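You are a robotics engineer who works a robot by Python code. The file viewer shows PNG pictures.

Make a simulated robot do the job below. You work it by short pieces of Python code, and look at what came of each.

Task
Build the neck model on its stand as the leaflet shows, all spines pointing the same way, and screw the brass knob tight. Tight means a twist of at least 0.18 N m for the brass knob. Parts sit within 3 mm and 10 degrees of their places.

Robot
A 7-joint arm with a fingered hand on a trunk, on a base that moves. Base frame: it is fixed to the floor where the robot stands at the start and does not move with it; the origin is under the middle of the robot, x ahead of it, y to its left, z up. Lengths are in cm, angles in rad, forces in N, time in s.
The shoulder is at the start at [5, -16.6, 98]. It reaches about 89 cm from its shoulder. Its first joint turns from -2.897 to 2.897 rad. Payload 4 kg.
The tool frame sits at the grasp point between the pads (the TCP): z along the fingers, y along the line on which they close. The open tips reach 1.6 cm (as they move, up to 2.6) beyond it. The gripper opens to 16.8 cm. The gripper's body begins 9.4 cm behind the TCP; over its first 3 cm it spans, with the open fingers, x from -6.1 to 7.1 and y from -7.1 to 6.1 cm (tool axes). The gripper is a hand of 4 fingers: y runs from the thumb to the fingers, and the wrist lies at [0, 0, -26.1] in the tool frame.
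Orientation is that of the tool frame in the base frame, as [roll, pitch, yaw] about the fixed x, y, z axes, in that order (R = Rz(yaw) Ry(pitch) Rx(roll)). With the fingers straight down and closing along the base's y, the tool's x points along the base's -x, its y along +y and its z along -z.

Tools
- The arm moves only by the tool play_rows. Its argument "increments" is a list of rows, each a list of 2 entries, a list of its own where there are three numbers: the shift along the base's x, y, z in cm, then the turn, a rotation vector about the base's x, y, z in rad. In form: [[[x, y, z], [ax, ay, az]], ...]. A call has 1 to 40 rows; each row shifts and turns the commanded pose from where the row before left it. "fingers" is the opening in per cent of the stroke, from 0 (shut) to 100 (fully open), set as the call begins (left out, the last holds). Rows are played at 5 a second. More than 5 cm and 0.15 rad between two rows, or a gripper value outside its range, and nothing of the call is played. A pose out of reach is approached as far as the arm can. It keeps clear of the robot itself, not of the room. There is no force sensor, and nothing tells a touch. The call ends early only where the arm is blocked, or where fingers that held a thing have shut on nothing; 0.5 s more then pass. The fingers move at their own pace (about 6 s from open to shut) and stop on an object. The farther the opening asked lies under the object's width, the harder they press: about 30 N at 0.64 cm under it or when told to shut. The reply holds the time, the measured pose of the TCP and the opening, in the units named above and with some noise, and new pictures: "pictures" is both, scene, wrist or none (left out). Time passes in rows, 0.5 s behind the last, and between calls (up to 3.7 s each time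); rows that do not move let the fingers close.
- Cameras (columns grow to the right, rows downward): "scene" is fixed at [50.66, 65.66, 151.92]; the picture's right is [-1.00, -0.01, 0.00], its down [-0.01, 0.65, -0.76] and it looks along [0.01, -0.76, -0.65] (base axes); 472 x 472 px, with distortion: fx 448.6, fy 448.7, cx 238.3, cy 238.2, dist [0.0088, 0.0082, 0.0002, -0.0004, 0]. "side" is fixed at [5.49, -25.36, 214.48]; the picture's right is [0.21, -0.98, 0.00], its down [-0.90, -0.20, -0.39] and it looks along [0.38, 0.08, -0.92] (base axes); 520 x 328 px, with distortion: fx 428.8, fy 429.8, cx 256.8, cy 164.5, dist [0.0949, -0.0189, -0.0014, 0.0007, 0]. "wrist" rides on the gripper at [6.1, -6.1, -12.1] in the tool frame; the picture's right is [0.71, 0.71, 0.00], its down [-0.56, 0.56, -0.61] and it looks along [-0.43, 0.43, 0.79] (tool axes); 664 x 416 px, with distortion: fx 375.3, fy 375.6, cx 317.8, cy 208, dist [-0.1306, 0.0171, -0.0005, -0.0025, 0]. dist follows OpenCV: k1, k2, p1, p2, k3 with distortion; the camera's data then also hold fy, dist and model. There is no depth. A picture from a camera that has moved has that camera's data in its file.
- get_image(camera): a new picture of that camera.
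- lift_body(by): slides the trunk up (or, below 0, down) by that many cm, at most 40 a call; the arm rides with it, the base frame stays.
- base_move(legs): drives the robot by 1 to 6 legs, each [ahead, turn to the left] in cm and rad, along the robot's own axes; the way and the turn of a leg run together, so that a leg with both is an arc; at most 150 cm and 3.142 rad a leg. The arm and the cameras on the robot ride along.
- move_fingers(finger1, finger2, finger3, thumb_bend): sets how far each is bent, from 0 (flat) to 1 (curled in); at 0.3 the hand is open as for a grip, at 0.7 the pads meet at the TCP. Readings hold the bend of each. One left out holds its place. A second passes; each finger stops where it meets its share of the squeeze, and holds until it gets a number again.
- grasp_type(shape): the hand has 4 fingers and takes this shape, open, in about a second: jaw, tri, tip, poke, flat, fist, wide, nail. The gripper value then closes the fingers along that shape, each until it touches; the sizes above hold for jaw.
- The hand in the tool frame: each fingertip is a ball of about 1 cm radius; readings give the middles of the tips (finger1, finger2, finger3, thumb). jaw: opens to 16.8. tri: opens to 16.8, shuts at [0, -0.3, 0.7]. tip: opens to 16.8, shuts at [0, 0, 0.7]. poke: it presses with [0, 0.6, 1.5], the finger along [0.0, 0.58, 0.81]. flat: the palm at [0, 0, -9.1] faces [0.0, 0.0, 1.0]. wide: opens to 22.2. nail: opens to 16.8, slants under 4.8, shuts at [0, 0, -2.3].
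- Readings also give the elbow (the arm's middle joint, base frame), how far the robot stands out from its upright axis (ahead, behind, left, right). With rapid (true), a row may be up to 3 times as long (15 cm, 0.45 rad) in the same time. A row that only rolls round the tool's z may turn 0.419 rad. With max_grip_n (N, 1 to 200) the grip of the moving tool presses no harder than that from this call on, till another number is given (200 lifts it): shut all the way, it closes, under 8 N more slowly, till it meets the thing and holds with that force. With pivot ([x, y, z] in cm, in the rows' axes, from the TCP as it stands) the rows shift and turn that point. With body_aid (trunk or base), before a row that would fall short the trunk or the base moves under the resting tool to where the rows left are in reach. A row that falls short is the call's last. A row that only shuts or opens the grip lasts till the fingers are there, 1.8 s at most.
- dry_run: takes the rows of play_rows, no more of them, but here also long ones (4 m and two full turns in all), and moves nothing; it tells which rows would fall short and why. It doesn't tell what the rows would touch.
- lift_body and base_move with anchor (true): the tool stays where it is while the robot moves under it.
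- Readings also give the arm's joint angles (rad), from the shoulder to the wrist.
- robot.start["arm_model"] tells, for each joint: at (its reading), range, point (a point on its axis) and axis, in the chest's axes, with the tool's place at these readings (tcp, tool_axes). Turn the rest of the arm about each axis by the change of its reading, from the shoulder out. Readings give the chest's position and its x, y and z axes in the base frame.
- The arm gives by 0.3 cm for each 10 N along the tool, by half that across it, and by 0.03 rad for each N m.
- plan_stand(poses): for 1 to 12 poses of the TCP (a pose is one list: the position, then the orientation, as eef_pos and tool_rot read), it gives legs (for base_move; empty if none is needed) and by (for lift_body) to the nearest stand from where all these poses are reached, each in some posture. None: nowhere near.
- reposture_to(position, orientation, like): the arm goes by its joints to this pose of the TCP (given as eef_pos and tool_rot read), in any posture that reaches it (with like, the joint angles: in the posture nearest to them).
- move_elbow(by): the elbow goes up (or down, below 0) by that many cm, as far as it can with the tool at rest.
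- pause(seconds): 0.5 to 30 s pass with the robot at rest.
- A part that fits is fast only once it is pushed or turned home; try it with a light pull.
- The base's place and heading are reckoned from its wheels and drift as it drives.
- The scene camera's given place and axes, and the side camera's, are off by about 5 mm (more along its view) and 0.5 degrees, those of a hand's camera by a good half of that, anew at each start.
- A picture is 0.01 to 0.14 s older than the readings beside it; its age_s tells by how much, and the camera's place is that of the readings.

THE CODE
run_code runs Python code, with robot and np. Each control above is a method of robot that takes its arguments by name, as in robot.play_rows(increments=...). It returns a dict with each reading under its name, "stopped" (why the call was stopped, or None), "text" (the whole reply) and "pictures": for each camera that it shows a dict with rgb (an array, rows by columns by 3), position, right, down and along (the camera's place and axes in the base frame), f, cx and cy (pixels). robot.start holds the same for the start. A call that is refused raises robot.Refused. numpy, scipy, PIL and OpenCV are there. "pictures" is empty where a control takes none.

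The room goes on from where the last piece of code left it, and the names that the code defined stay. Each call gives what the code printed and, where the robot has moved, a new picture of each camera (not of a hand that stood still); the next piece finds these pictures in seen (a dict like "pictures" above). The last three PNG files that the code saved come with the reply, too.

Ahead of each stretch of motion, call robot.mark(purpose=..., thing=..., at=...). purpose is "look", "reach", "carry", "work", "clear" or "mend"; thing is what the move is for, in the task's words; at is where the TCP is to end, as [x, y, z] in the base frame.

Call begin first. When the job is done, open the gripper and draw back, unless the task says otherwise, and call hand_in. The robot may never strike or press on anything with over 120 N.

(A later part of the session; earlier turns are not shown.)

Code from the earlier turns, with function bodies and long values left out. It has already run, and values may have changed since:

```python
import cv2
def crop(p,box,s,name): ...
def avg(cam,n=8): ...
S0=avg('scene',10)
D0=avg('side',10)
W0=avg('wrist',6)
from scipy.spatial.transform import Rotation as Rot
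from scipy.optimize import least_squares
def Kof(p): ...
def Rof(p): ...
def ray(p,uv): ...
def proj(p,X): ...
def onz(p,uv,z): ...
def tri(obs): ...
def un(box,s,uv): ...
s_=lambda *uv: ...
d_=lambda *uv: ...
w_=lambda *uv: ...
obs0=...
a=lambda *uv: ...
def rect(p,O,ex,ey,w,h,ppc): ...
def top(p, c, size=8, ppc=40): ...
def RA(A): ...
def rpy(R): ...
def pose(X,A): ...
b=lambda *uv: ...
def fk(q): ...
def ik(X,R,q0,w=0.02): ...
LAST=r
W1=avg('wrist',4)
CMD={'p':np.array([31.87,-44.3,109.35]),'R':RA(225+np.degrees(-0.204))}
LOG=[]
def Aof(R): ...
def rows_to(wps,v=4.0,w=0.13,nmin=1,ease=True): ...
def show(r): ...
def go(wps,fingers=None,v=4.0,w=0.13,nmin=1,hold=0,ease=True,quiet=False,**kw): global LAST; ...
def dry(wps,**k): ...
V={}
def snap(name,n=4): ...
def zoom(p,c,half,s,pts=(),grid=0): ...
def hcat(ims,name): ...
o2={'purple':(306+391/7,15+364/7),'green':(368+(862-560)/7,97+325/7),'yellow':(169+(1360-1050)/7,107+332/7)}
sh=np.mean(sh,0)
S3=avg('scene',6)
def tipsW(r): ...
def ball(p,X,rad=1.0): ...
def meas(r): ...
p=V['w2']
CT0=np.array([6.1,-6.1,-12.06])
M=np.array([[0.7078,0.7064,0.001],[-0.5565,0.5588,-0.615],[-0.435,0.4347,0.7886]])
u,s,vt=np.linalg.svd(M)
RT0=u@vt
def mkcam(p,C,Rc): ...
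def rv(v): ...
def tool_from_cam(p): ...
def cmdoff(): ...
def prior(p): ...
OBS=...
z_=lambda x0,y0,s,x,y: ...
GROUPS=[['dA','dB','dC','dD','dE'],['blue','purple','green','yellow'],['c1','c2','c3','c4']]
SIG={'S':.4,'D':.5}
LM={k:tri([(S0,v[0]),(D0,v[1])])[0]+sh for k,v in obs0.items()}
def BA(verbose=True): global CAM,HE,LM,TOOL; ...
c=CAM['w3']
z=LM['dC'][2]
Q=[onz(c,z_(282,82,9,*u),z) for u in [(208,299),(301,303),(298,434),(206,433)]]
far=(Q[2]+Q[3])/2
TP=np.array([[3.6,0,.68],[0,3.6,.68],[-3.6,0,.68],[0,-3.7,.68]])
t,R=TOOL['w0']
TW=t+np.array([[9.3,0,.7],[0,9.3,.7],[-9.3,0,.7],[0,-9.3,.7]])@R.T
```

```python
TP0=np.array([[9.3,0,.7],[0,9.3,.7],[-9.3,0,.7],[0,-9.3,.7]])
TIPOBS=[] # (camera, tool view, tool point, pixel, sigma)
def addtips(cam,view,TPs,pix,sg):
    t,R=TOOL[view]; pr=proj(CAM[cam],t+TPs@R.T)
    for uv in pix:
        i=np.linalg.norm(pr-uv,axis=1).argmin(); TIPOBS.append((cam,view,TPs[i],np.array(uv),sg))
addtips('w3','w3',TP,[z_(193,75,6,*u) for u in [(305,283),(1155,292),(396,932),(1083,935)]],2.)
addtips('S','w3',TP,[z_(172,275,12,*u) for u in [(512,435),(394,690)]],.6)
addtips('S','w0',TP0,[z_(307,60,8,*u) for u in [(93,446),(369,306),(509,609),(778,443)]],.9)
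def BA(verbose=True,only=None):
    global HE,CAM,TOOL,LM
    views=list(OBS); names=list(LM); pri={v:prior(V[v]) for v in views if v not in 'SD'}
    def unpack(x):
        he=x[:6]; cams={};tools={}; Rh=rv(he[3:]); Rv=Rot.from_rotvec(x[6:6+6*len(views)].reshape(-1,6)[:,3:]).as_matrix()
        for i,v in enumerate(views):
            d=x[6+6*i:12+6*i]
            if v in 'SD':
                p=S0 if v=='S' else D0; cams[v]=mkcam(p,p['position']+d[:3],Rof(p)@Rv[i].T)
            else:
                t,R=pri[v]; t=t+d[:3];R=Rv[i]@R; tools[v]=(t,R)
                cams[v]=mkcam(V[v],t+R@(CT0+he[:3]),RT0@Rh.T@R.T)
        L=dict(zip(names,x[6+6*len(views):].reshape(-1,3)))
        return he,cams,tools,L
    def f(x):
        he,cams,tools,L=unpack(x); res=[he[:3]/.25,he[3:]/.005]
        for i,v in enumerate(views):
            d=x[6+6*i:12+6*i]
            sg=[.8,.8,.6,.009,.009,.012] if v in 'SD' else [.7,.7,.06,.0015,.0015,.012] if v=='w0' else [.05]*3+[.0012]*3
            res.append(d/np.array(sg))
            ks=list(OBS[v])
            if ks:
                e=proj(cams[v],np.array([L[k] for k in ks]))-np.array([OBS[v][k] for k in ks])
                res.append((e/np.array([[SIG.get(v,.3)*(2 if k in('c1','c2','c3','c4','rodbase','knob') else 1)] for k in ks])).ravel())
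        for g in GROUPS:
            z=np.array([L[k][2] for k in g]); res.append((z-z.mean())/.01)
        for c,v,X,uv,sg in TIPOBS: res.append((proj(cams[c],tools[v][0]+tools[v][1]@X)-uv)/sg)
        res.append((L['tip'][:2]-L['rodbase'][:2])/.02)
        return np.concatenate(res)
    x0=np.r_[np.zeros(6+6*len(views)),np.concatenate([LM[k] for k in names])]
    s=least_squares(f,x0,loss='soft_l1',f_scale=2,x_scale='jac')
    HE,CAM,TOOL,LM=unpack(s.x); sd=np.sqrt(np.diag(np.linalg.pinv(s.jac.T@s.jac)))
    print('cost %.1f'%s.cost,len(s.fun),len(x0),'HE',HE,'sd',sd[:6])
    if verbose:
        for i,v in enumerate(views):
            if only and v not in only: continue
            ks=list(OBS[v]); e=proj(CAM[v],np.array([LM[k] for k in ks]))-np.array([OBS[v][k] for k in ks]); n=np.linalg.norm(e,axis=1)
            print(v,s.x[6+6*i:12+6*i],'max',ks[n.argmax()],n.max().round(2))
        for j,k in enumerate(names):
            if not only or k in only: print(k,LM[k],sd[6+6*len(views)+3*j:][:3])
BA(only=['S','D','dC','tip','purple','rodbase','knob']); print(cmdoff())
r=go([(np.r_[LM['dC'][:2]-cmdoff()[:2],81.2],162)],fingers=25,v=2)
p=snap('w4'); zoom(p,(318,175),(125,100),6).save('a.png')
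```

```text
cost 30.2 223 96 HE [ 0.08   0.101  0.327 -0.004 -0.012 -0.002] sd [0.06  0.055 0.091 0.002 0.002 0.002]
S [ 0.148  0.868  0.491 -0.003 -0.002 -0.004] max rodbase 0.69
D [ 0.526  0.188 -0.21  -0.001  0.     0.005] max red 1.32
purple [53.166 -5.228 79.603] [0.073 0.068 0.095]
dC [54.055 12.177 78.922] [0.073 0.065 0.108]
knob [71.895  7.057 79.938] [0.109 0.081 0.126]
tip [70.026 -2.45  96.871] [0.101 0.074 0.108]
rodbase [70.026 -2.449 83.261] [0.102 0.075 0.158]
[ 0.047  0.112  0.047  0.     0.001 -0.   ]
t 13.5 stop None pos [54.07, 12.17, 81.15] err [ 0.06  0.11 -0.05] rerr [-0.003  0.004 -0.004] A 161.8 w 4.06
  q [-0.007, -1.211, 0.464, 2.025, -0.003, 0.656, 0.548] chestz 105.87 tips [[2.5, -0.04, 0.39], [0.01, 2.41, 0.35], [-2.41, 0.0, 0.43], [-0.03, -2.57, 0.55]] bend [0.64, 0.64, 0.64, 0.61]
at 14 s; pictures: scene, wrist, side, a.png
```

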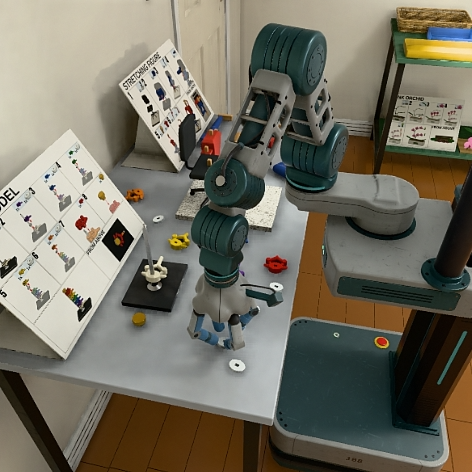

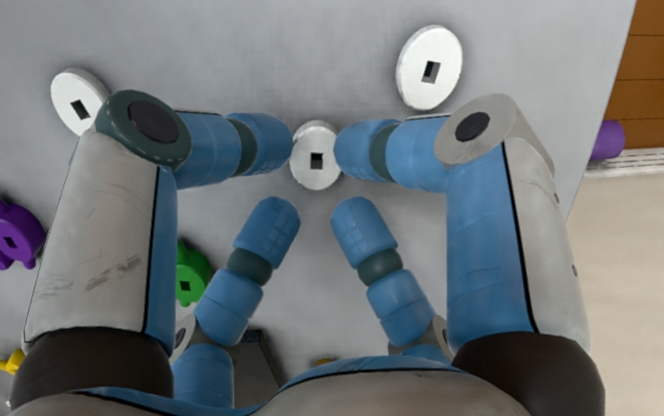

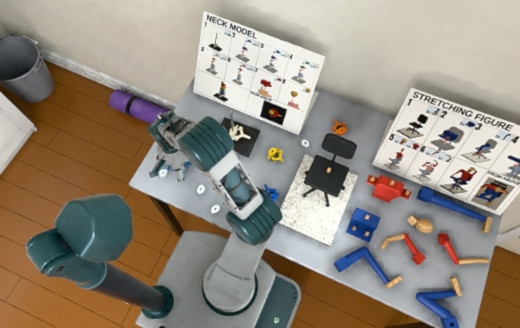

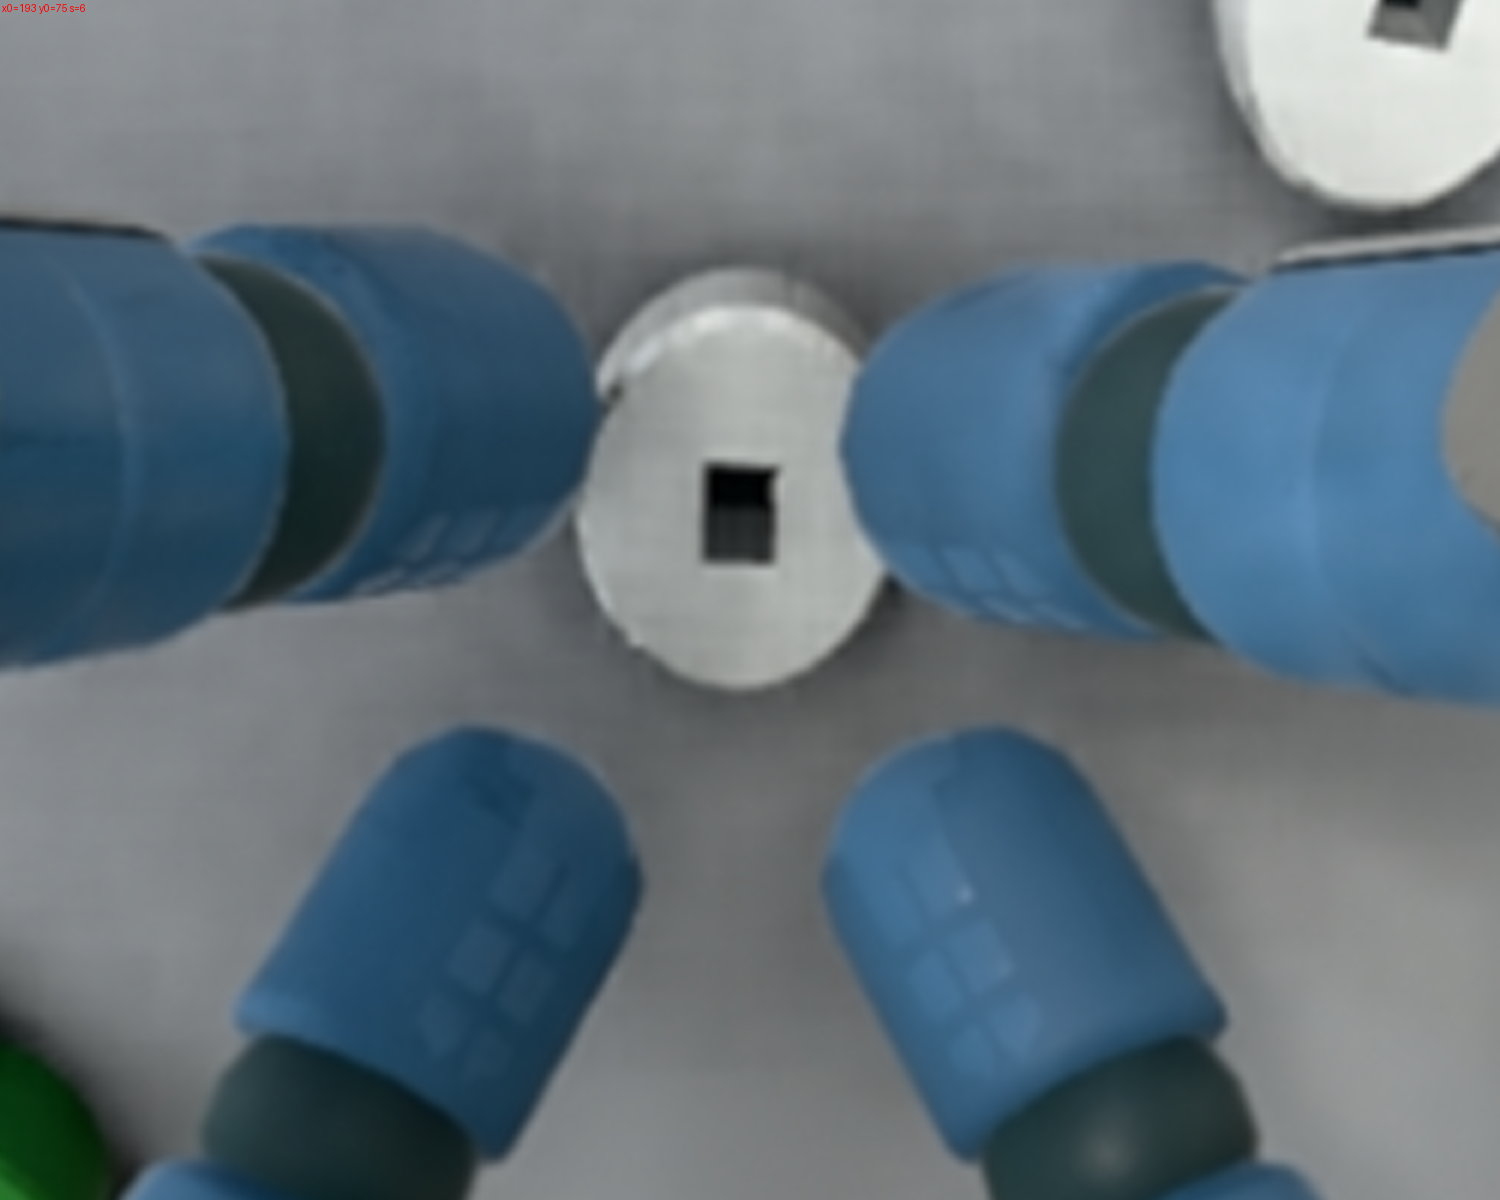

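```python
def camof(p):
    t,R=prior(p); return mkcam(p,t+R@(CT0+HE[:3]),RT0@rv(HE[3:]).T@R.T)
def toolcam(p): return mkcam(p,CT0+HE[:3],RT0@rv(HE[3:]).T)
from scipy import ndimage as ndi
def slot(p,uv,rad=12,thr=.62):
    """centre of the dark slot near uv"""
    s=6;x0,y0=int(round(uv[0]))-rad,int(round(uv[1]))-rad
    uu,vv=np.meshgrid(x0+np.arange(2*rad*s)/s,y0+np.arange(2*rad*s)/s)
    g=cv2.remap(p['f32'].astype(np.float32),uu.astype(np.float32),vv.astype(np.float32),cv2.INTER_CUBIC,borderMode=cv2.BORDER_REPLICATE)@np.array([.3,.59,.11])
    m=g<thr*np.percentile(g,60); lab,n=ndi.label(m); best=None
    for i in range(1,n+1):
        yy,xx=np.nonzero(lab==i)
        if len(xx)<100 or xx.min()==0 or yy.min()==0 or xx.max()==m.shape[1]-1 or yy.max()==m.shape[0]-1: continue
        c=np.array([x0+xx.mean()/s,y0+yy.mean()/s]); d=np.linalg.norm(c-uv)
        if best is None or d<best[0]: best=(d,c)
    return None if best is None else best[1]
def autoobs(name,keys,png='b.png',thr=.68):
    p=V[name];c=camof(p);o=OBS.setdefault(name,{});ims=[]
    for k in keys:
        uv=proj(c,LM[k]); dist=np.linalg.norm(LM[k]-c['position'])
        if not(5<uv[0]<659 and 5<uv[1]<411): continue
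        q=slot(p,uv,int(375/dist*.75)+1,thr)
        if q is not None and np.linalg.norm(q-uv)<5: o[k]=q; print(k,q,q-uv); ims.append(zoom(p,q,16,8,[q]))
    if ims and png: hcat(ims,png)
autoobs('w4',['dC','dD','dB','purple','green'])
BA(only=['w3','w4','dC','tip','purple','rodbase','knob'])
p=V['w4'];q=avg('wrist',2)
tc=toolcam(p)
zoom(q,(318,175),(125,100),5,[ball(tc,np.array(X),.97) for X in LAST['fingertips']]).save('a.png')
t,R=TOOL['w4'];print(R.T@(LM['dC']-t))
```

```text
dC [315.988 160.587] [-0.862 -2.611]
dD [430.542  71.643] [-0.865 -3.875]
dB [ 79.885 109.255] [-0.2   -2.632]
purple [  9.762 242.   ] [ 0.529 -1.136]
green [184.731 285.374] [-0.107 -1.358]
cost 33.7 239 102 HE [ 0.075  0.109  0.302 -0.003 -0.011 -0.002] sd [0.058 0.054 0.087 0.001 0.002 0.002]
w3 [-0.041 -0.022 -0.039 -0.     0.001  0.001] max knob 0.57
w4 [ 0.052 -0.01   0.014  0.     0.    -0.001] max dD 0.21
purple [53.158 -5.236 79.553] [0.065 0.062 0.087]
dC [54.014 12.159 78.856] [0.067 0.053 0.094]
knob [71.887  7.043 79.864] [0.104 0.073 0.119]
tip [70.013 -2.464 96.84 ] [0.097 0.07  0.107]
rodbase [70.014 -2.464 83.207] [0.098 0.071 0.154]
[ 0.026 -0.051  2.297]
at 14 s; pictures: b.png, a.png
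```

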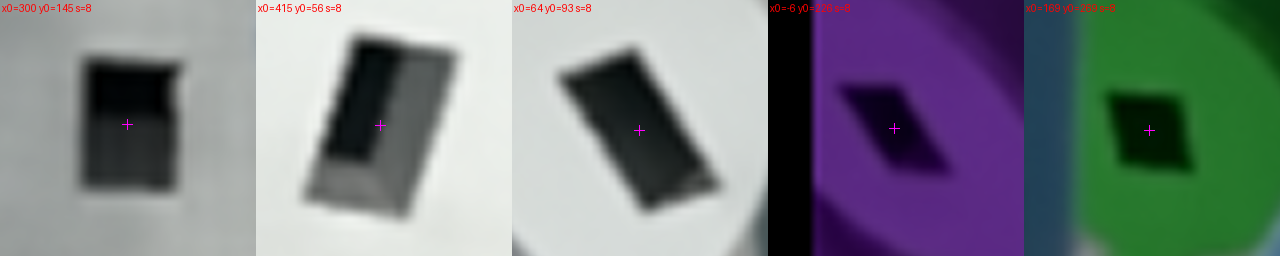

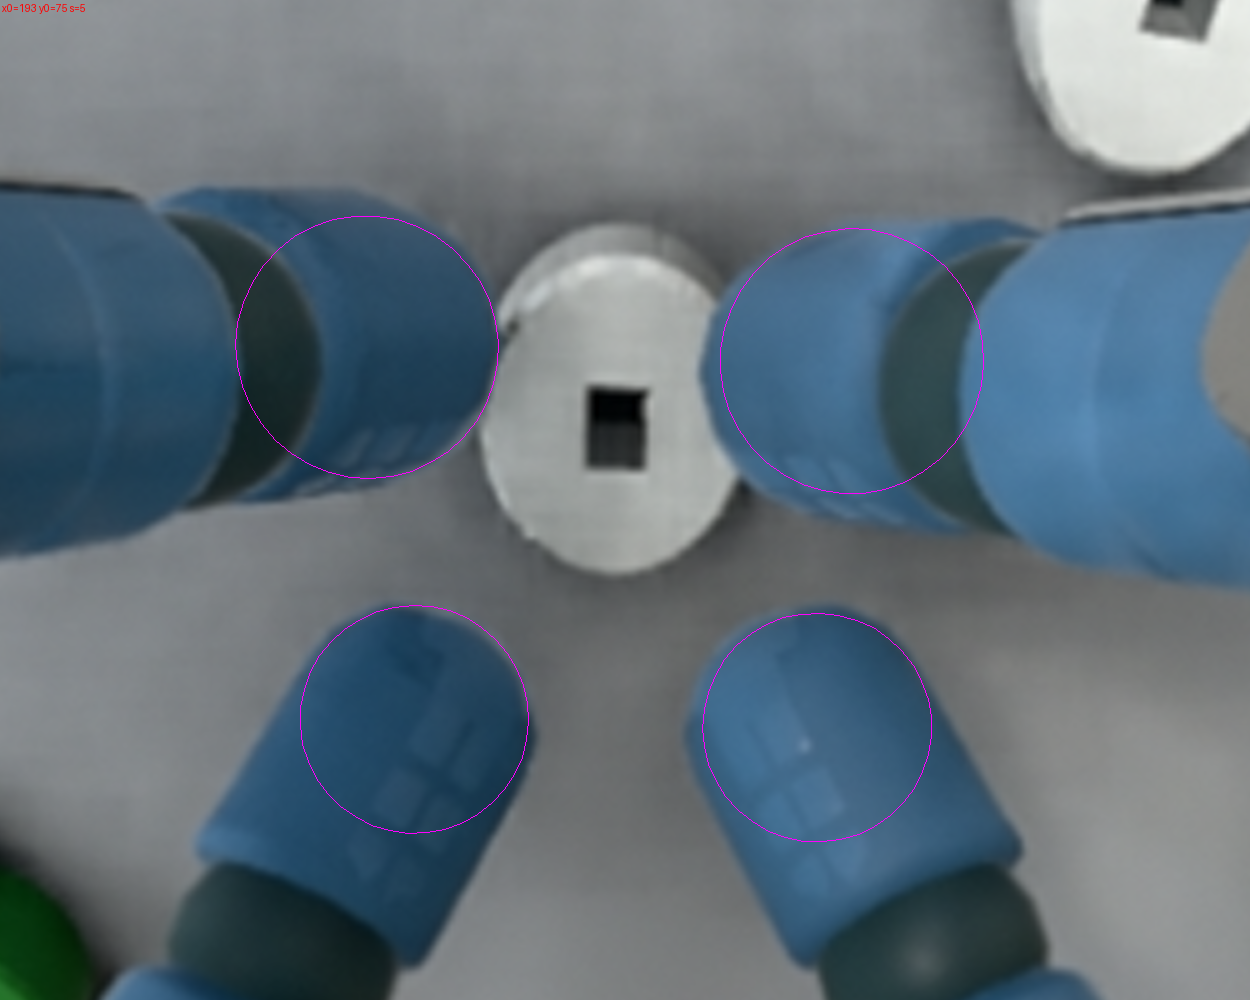

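```python
r=go([(np.r_[CMD['p'][:2],79.7],162)],fingers=29,v=1)
p=snap('w5'); tc=toolcam(p)
zoom(p,(318,175),(125,100),5,[ball(tc,np.array(X),.97) for X in LAST['fingertips']]).save('a.png')
autoobs('w5',['dC','dD','dB','green'])
```

```text
t 14.2 stop None pos [54.05, 12.12, 79.71] err [0.04 0.06 0.01] rerr [-0.002  0.004 -0.004] A 161.8 w 4.77
  q [-0.009, -1.208, 0.501, 2.028, -0.003, 0.616, 0.548] chestz 105.88 tips [[3.36, -0.03, 0.74], [0.0, 3.43, 0.64], [-3.33, -0.04, 0.68], [-0.04, -3.25, 0.72]] bend [0.58, 0.59, 0.59, 0.59]
dC [316.637 177.545] [ 0.724 -2.314]
dD [440.535  84.139] [ 0.118 -2.489]
green [178.603 304.463] [ 0.94  -1.886]
at 14 s; pictures: scene, wrist, side, a.png, b.png
```

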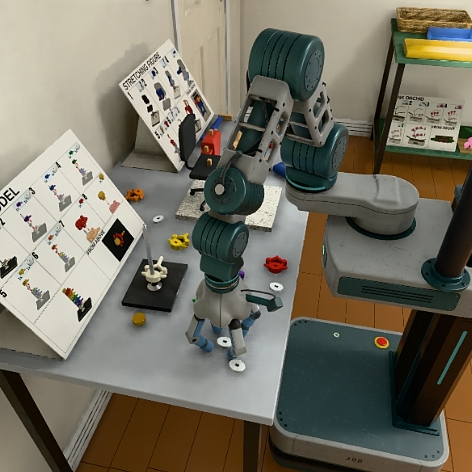

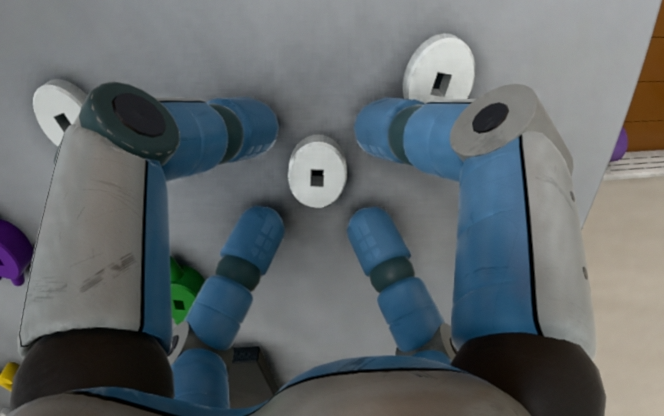

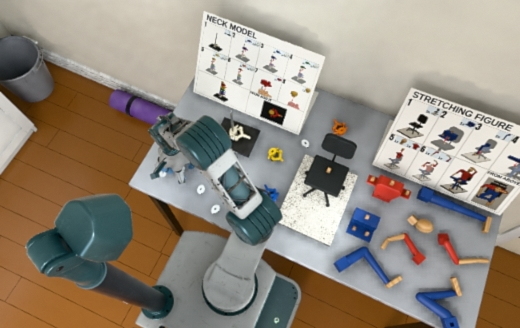

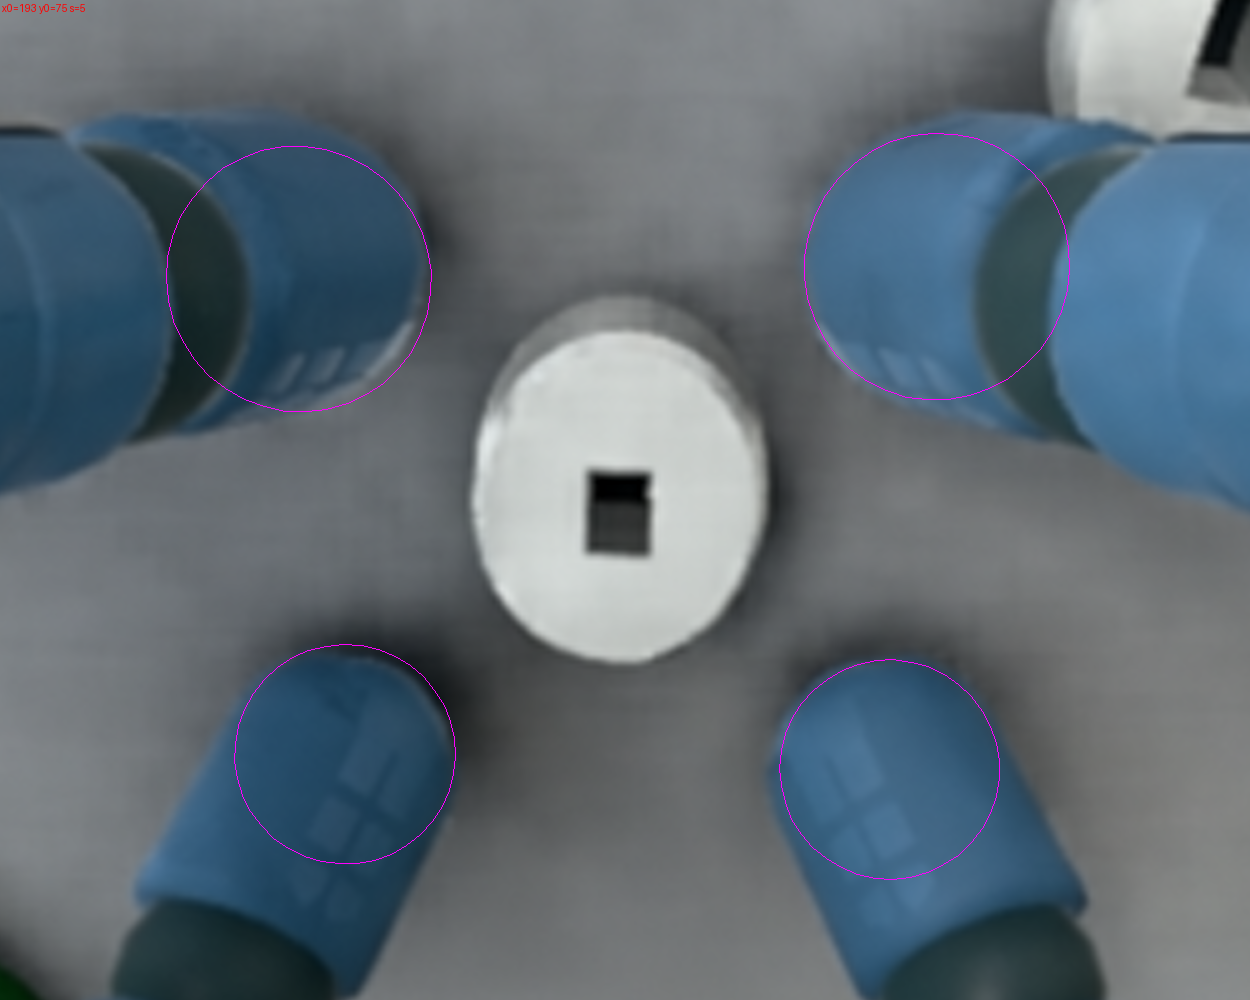

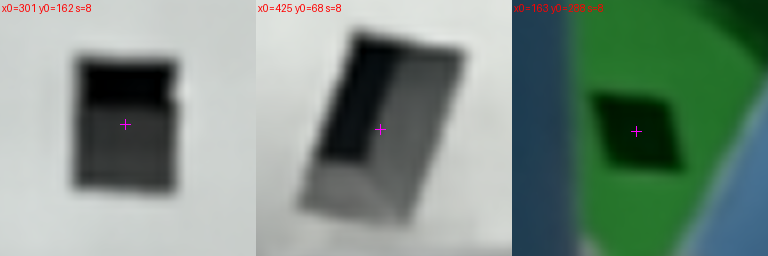

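```python
def prior(p):
    t1,R1=tool_from_cam(p); ts=[t1];Rs=[R1]
    if p.get('r'): t2,R2=meas(p['r']); ts.append(t2);Rs.append(R2)
    if 'cmd' in p and not p.get('contact'):
        o=cmdoff(); ts+=[p['cmd']['p']+o[:3]]
    return np.mean(ts,0),Rot.from_matrix(Rs).mean().as_matrix()
for v in ('w2','w3','w4','w5'):
    p=V[v];t1,R1=tool_from_cam(p);t2,R2=meas(p['r']);c=p['cmd']
    f=fk(np.array(p['r']['joint angles'])); Rc=rv([0,0,-.2043]); t3=np.array([13.41,-13.25,105.9])+Rc@f[0]
    print(v,t1-c['p'],t2-c['p'],t3-c['p'],Rot.from_matrix(R1@c['R'].T).as_rotvec()*1e3,Rot.from_matrix(R2@c['R'].T).as_rotvec()*1e3,Rot.from_matrix(Rc@f[1]@c['R'].T).as_rotvec()*1e3,p['r']['chest position'])
BA(only=['w3','w4','w5','dC','tip','purple'])
t,R=TOOL['w5'];print(R.T@(LM['dC']-t))
```

```text
w2 [0.144 0.112 0.019] [0.05 0.2  0.11] [ 0.119  0.222 -0.018] [-0.759 -0.067  0.636] [ 0.817  0.706 -0.354] [-0.342 -0.75   3.105] [13.4, -13.27, 105.87]
w3 [-0.036  0.236 -0.081] [0.091 0.137 0.03 ] [-0.016  0.118 -0.077] [1.112 3.417 0.064] [-0.286  2.764 -0.034] [-1.141  3.153 -0.573] [13.39, -13.27, 105.87]
w4 [-0.091  0.094 -0.241] [ 0.062  0.105 -0.05 ] [ 0.052  0.062 -0.104] [ 0.927  3.518 -5.7  ] [-2.969  3.644 -4.038] [-1.869  3.871 -3.843] [13.4, -13.27, 105.87]
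w5 [-0.058  0.154  0.061] [0.042 0.055 0.01 ] [0.065 0.042 0.035] [ 0.549  5.868 -5.19 ] [-2.077  4.096 -4.035] [-1.832  3.929 -4.939] [13.38, -13.28, 105.88]
cost 33.6 251 108 HE [ 0.078  0.106  0.273 -0.002 -0.011 -0.003] sd [0.057 0.054 0.086 0.001 0.002 0.002]
w3 [-0.054 -0.017 -0.059 -0.     0.001  0.001] max knob 0.55
w4 [ 0.046  0.015 -0.004  0.     0.    -0.001] max dD 0.12
w5 [ 0.028 -0.023  0.047 -0.    -0.    -0.   ] max green 0.06
purple [53.125 -5.227 79.518] [0.062 0.06  0.085]
dC [53.986 12.186 78.823] [0.063 0.049 0.092]
tip [70.002 -2.437 96.822] [0.095 0.07  0.108]
[ 0.062 -0.031  0.955]
at 14 s; pictures: none, as the robot has not moved
```

```python
r=go([(CMD['p']+[0,0,-0.1],162)],fingers=0,v=1,hold=6,max_grip_n=10)
p=snap('w6'); tc=toolcam(p)
zoom(p,(318,175),(125,100),5,[ball(tc,np.array(X),.97) for X in LAST['fingertips']]).save('a.png')
print(r['text'])
```

```text
t 15.9 stop None pos [54.03, 12.15, 79.67] err [0.02 0.09 0.07] rerr [-0.002  0.004 -0.004] A 161.8 w 2.29
  q [-0.009, -1.208, 0.501, 2.028, -0.005, 0.614, 0.548] chestz 105.87 tips [[2.09, 0.04, 0.6], [0.0, 2.2, 0.6], [-1.98, 0.01, 0.7], [0.03, -1.94, 0.59]] bend [0.65, 0.65, 0.65, 0.65]
time: 15.9
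eef_pos: [54.03, 12.15, 79.67]
tool_rot: [-3.137, 0.0, 2.038]
grip_width: 2.29
shape: jaw
bend: [0.65, 0.65, 0.65, 0.65]
fingertips: [[2.09, 0.04, 0.6], [0.0, 2.2, 0.6], [-1.98, 0.01, 0.7], [0.03, -1.94, 0.59]]
joint angles: [-0.009, -1.208, 0.501, 2.028, -0.005, 0.614, 0.548]
elbow: [43.75, -4.09, 127.12]
joints allow a turn about the tool's z of: [2.443, -3.491]
trunk travel left (down, up): [-54.4, 4.6]
robot x, y, heading: [13.47, -13.01, -0.202]
stands out: [40.9, 25.8, 39.4, 26.7]
chest position: [13.37, -13.28, 105.87]
chest axes: [[0.9792, -0.2029, 0.0002], [0.2029, 0.9792, 0.0001], [-0.0002, 0.0, 1.0]]
at 16 s; pictures: scene, wrist, side, a.png
```

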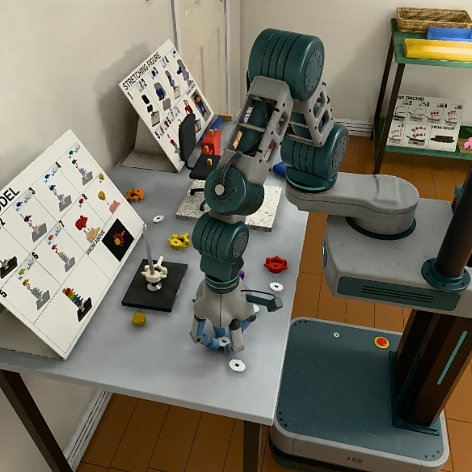

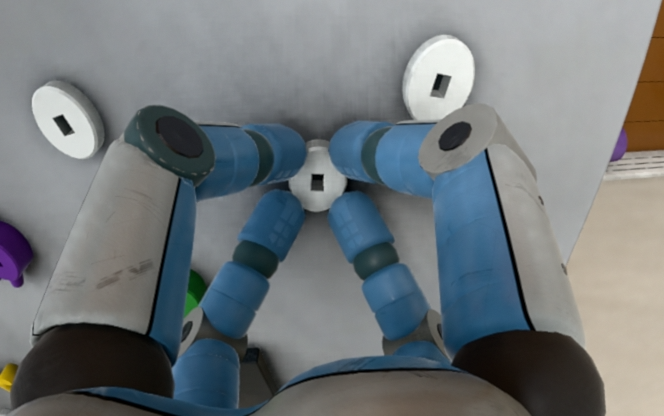

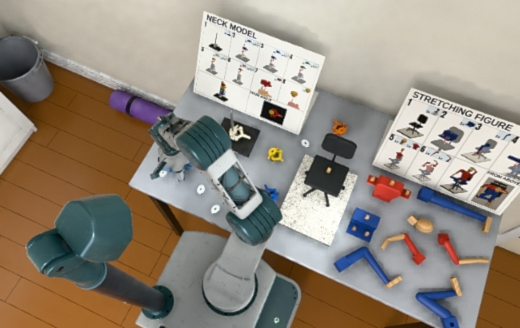

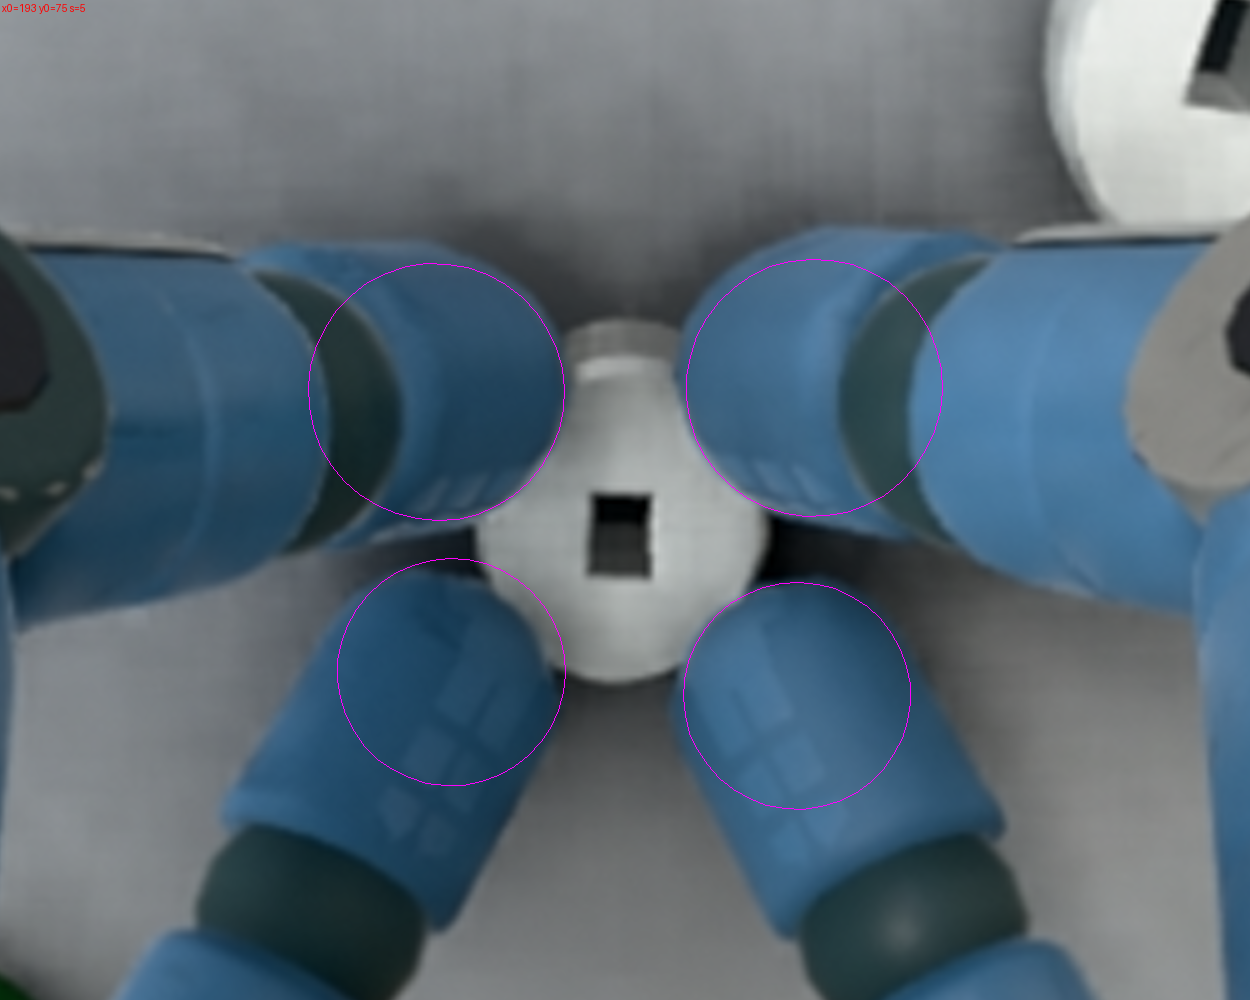

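```python
robot.mark(purpose='carry',thing='first white disc',at=[70,-2.4,89])
r=go([(CMD['p']+[0,0,2.],162)],v=.8)
p=snap('w7'); tc=toolcam(p)
zoom(p,(318,175),(125,100),5,[ball(tc,np.array(X),.97) for X in LAST['fingertips']]).save('a.png')
print(slot(V['w6'],(317,182),16),slot(p,(317,182),16))
c=[LM[k] for k in ('c1','c2','c3','c4')]
az=lambda v: np.degrees(np.arctan2(v[1],v[0]))
print(az(c[1]-c[0]),az(c[2]-c[3]),az(c[0]-c[3]),az(c[1]-c[2]))
```

```text
time: 17.2
eef_pos: [53.97, 12.17, 81.47]
tool_rot: [-3.137, 0.0, 2.038]
grip_width: 0.85
shape: jaw
bend: [0.68, 0.68, 0.68, 0.68]
fingertips: [[1.33, -0.06, 0.72], [0.05, 1.48, 0.61], [-1.4, -0.04, 0.61], [0.04, -1.29, 0.66]]
joint angles: [-0.01, -1.208, 0.45, 2.028, -0.003, 0.667, 0.55]
elbow: [43.2, -5.33, 128.15]
joints allow a turn about the tool's z of: [2.443, -3.491]
trunk travel left (down, up): [-54.3, 4.7]
robot x, y, heading: [13.47, -13.01, -0.202]
stands out: [40.6, 25.8, 39.0, 26.7]
chest position: [13.4, -13.26, 105.87]
chest axes: [[0.9792, -0.2029, 0.0], [0.2029, 0.9792, -0.0002], [0.0001, 0.0002, 1.0]]
stopped in row 4: the held thing left the tool; the commanded pose is now the measured one
t 17.2 stop stopped in row 4: the held thing left the tool; the commanded pose is now the measured one pos [53.97, 12.17, 81.47] err [-0.04  0.11 -0.13] rerr [-0.002  0.004 -0.004] A 161.8 w 0.85
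  q [-0.01, -1.208, 0.45, 2.028, -0.003, 0.667, 0.55] chestz 105.87 tips [[1.33, -0.06, 0.72], [0.05, 1.48, 0.61], [-1.4, -0.04, 0.61], [0.04, -1.29, 0.66]] bend [0.68, 0.68, 0.68, 0.68]
[316.772 181.95 ] None
80.13650756494681 80.16351308394964 170.60333380071518 170.45372402645668
at 17 s; pictures: scene, wrist, side, a.png
```

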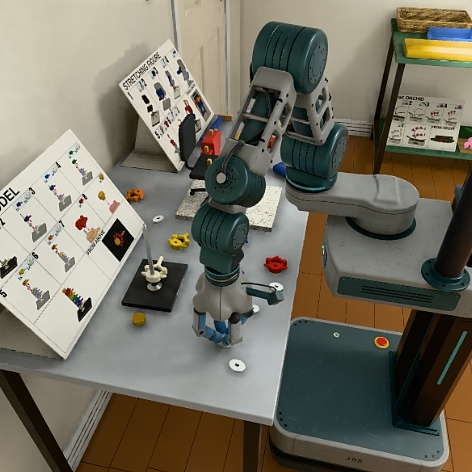

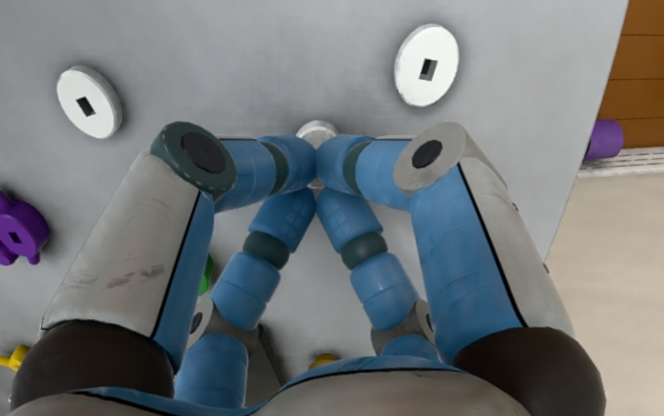

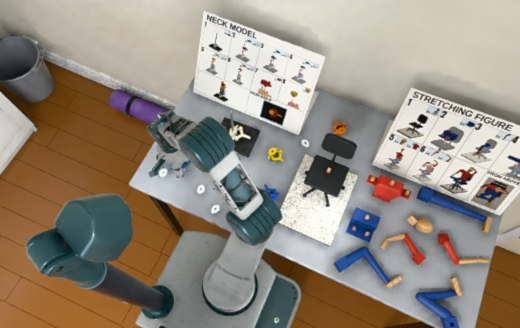

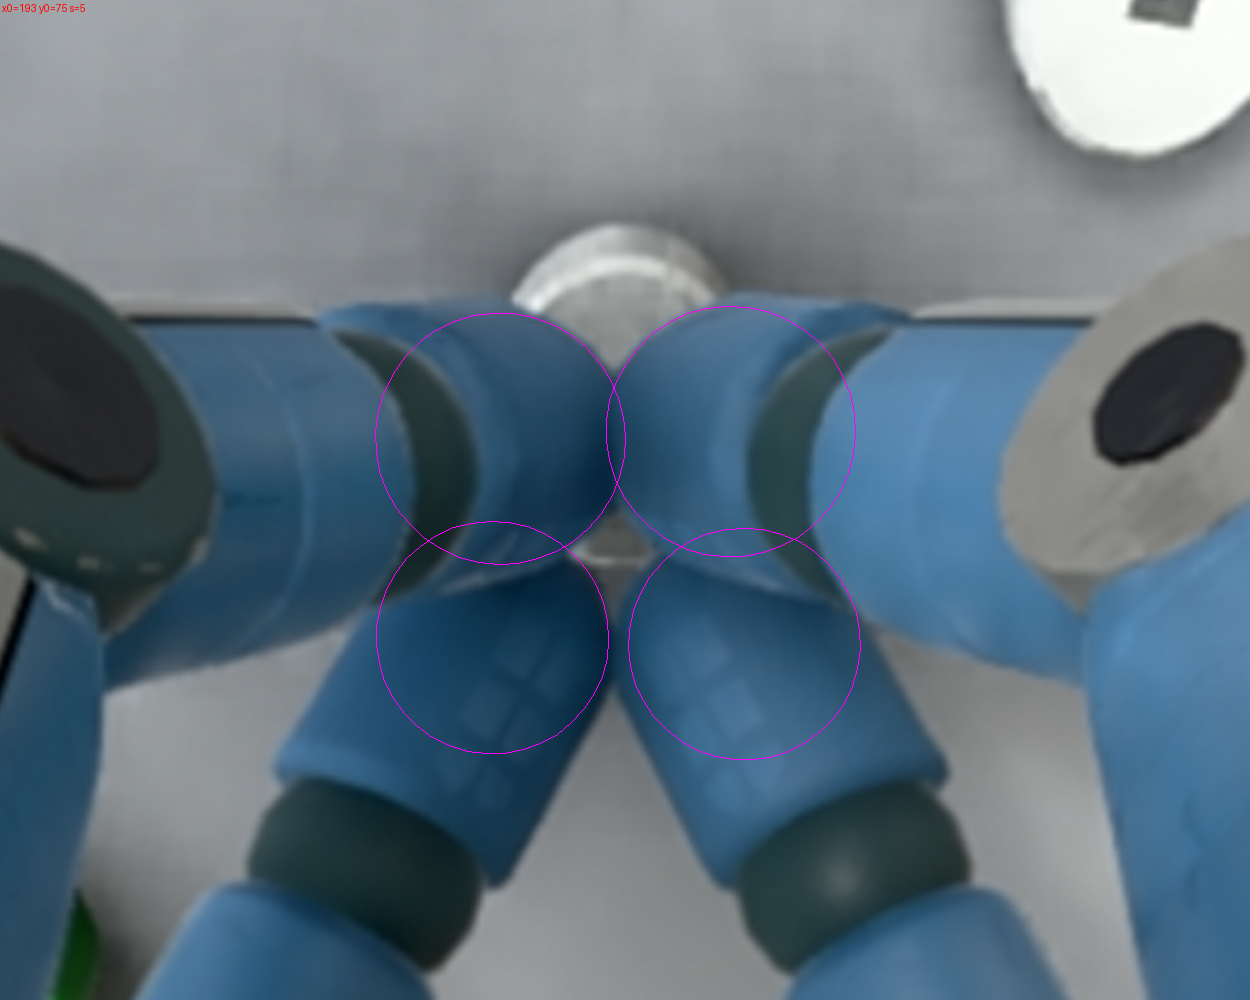

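```python
def resync(r):
    t,R=meas(r); A=Aof(R); A+=360*round((CMD['A']-A)/360)
    CMD.update(p=t,A=A,R=R,tilt=Rot.from_matrix(R@RA(A).T).as_rotvec()); LOG.clear()
resync(LAST)
robot.mark(purpose='mend',thing='first white disc',at=[54.05,12.15,79.2])
r=go([([54.05,12.15,81.2],162,[0,0,0])],fingers=28,nmin=4,quiet=True)
r=go([([54.05,12.15,79.2],162,[0,0,0])],v=.8)
p=snap('w8'); p['contact']=True; tc=toolcam(p)
zoom(p,(318,175),(125,100),5,[ball(tc,np.array(X),.95) for X in LAST['fingertips']]).save('a.png')
for v in ('w5','w6','w8'):
    c=camof(V[v]); print(v,[slot(V[v],proj(c,LM[k]),22,.68) for k in ('dC','dD')])
```

```text
t 19.5 stop None pos [54.09, 12.01, 79.73] err [ 0.04 -0.14  0.53] rerr [ 0.003 -0.004 -0.   ] A 162.0 w 4.83
  q [-0.014, -1.206, 0.499, 2.033, 0.002, 0.607, 0.545] chestz 105.96 tips [[3.38, 0.05, 0.57], [-0.05, 3.19, 0.77], [-3.34, 0.03, 0.63], [0.06, -3.27, 0.58]] bend [0.59, 0.59, 0.59, 0.58]
w5 [array([316.637, 177.543]), array([440.526,  84.204])]
w6 [array([316.746, 181.966]), array([440.126,  85.399])]
w8 [array([316.658, 181.092]), array([440.176,  84.398])]
at 20 s; pictures: scene, wrist, side, a.png
```

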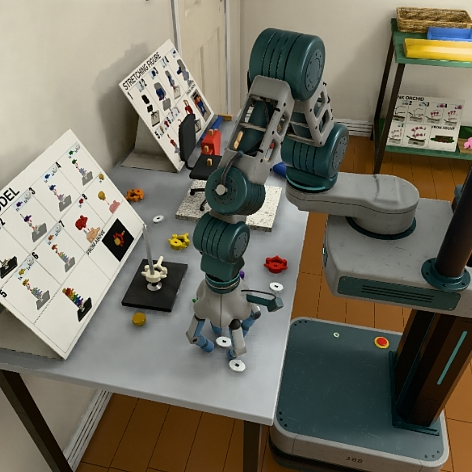

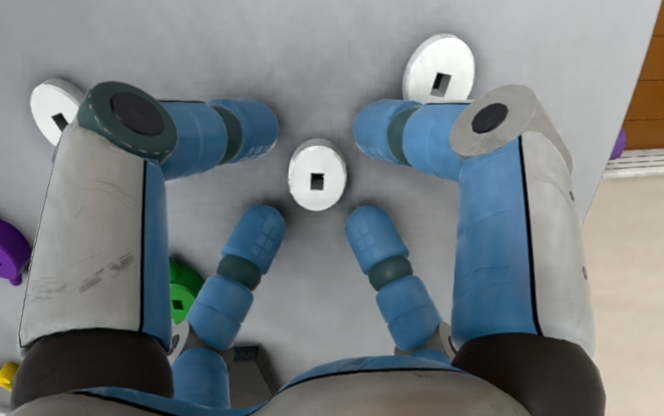

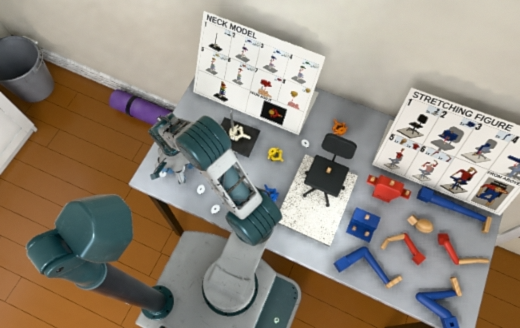

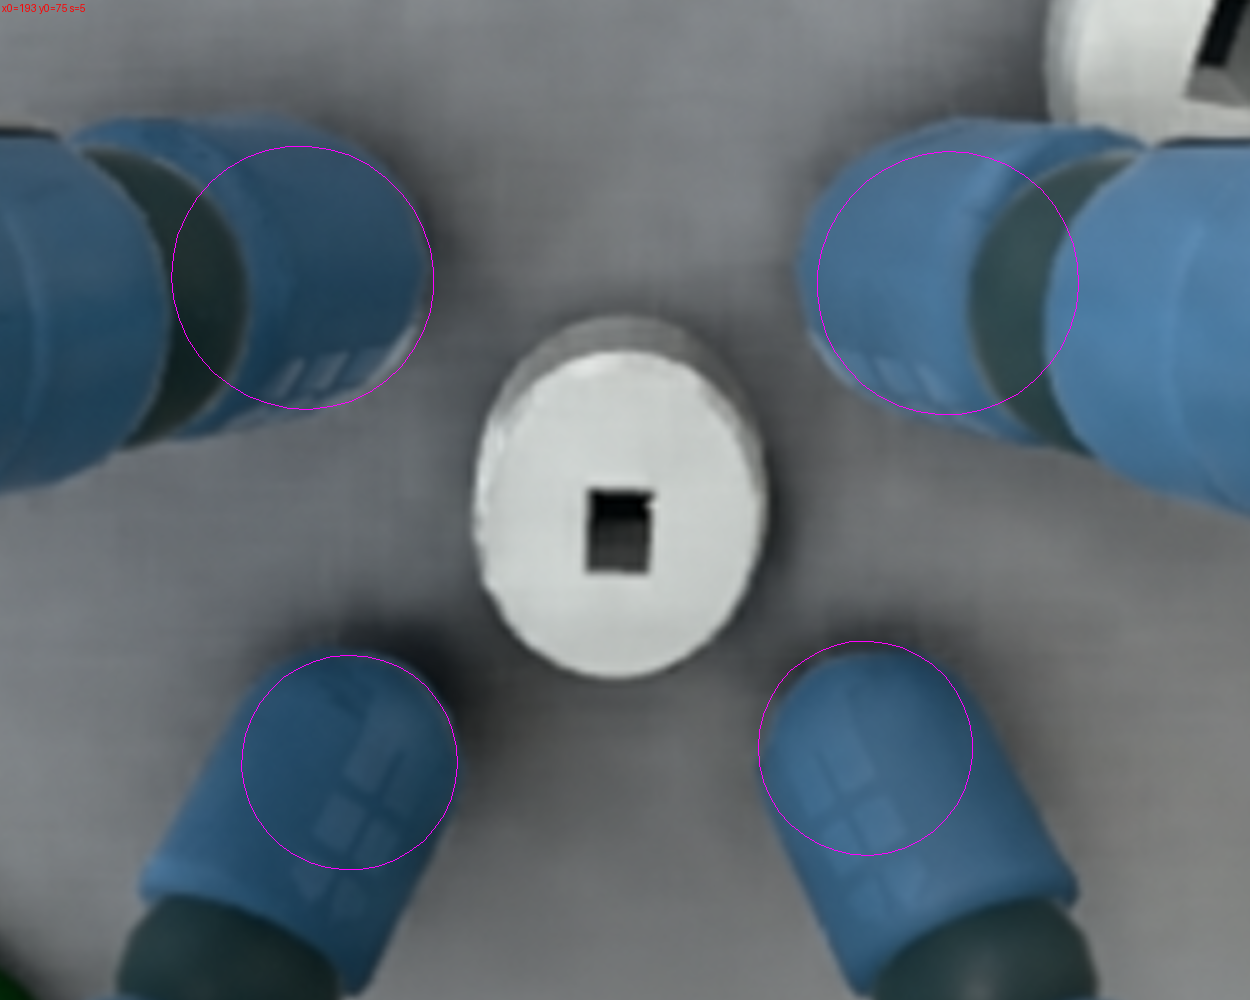

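```python
LOG[-1][0]['contact']=True
r=go([([54.05,12.15,81.3],164),([54.1,12.15,83.],207)],v=1.5)
r=robot.grasp_type(shape='nail'); show(r)
r=go([([54.1,12.15,81.],207)],fingers=21,nmin=22,hold=2,max_grip_n=200)
p=snap('w9'); tc=toolcam(p); S=avg('scene',3)
zoom(p,(318,190),(150,130),4,[ball(tc,np.array(X),.95) for X in LAST['fingertips']]).save('a.png')
zoom(S,(222,310),(85,60),8).save('b.png')
```

```text
t 22.0 stop None pos [54.06, 12.18, 82.94] err [-0.04  0.03 -0.06] rerr [0.004 0.002 0.002] A 207.1 w 4.82
  q [0.017, -1.237, 0.419, 2.009, -0.003, 0.71, -0.241] chestz 105.78 tips [[3.34, -0.02, 0.68], [0.01, 3.29, 0.77], [-3.34, 0.03, 0.63], [0.06, -3.27, 0.58]] bend [0.59, 0.59, 0.59, 0.58]
t 22.9 stop None pos [54.06, 12.18, 82.93] err [-0.04  0.03 -0.07] rerr [ 0.003  0.002 -0.   ] A 207.0 w 16.66
  q [0.017, -1.237, 0.419, 2.009, -0.003, 0.71, -0.239] chestz 105.78 tips [[11.47, 0.02, -0.52], [-0.05, 9.12, 0.76], [-11.64, 0.01, -0.63], [0.04, -9.3, 0.71]] bend [0.13, 0.31, 0.11, 0.3]
t 29.9 stop None pos [54.15, 12.12, 81.11] err [ 0.05 -0.03  0.11] rerr [ 0.003  0.002 -0.   ] A 207.0 w 3.58
  q [0.014, -1.234, 0.471, 2.014, -0.003, 0.653, -0.241] chestz 105.78 tips [[12.42, 0.07, -1.35], [0.03, 2.64, -2.44], [-12.43, -0.01, -1.26], [-0.05, -2.66, -2.23]] bend [0.05, 0.69, 0.05, 0.45]
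at 30 s; pictures: scene, wrist, side, a.png, b.png
```

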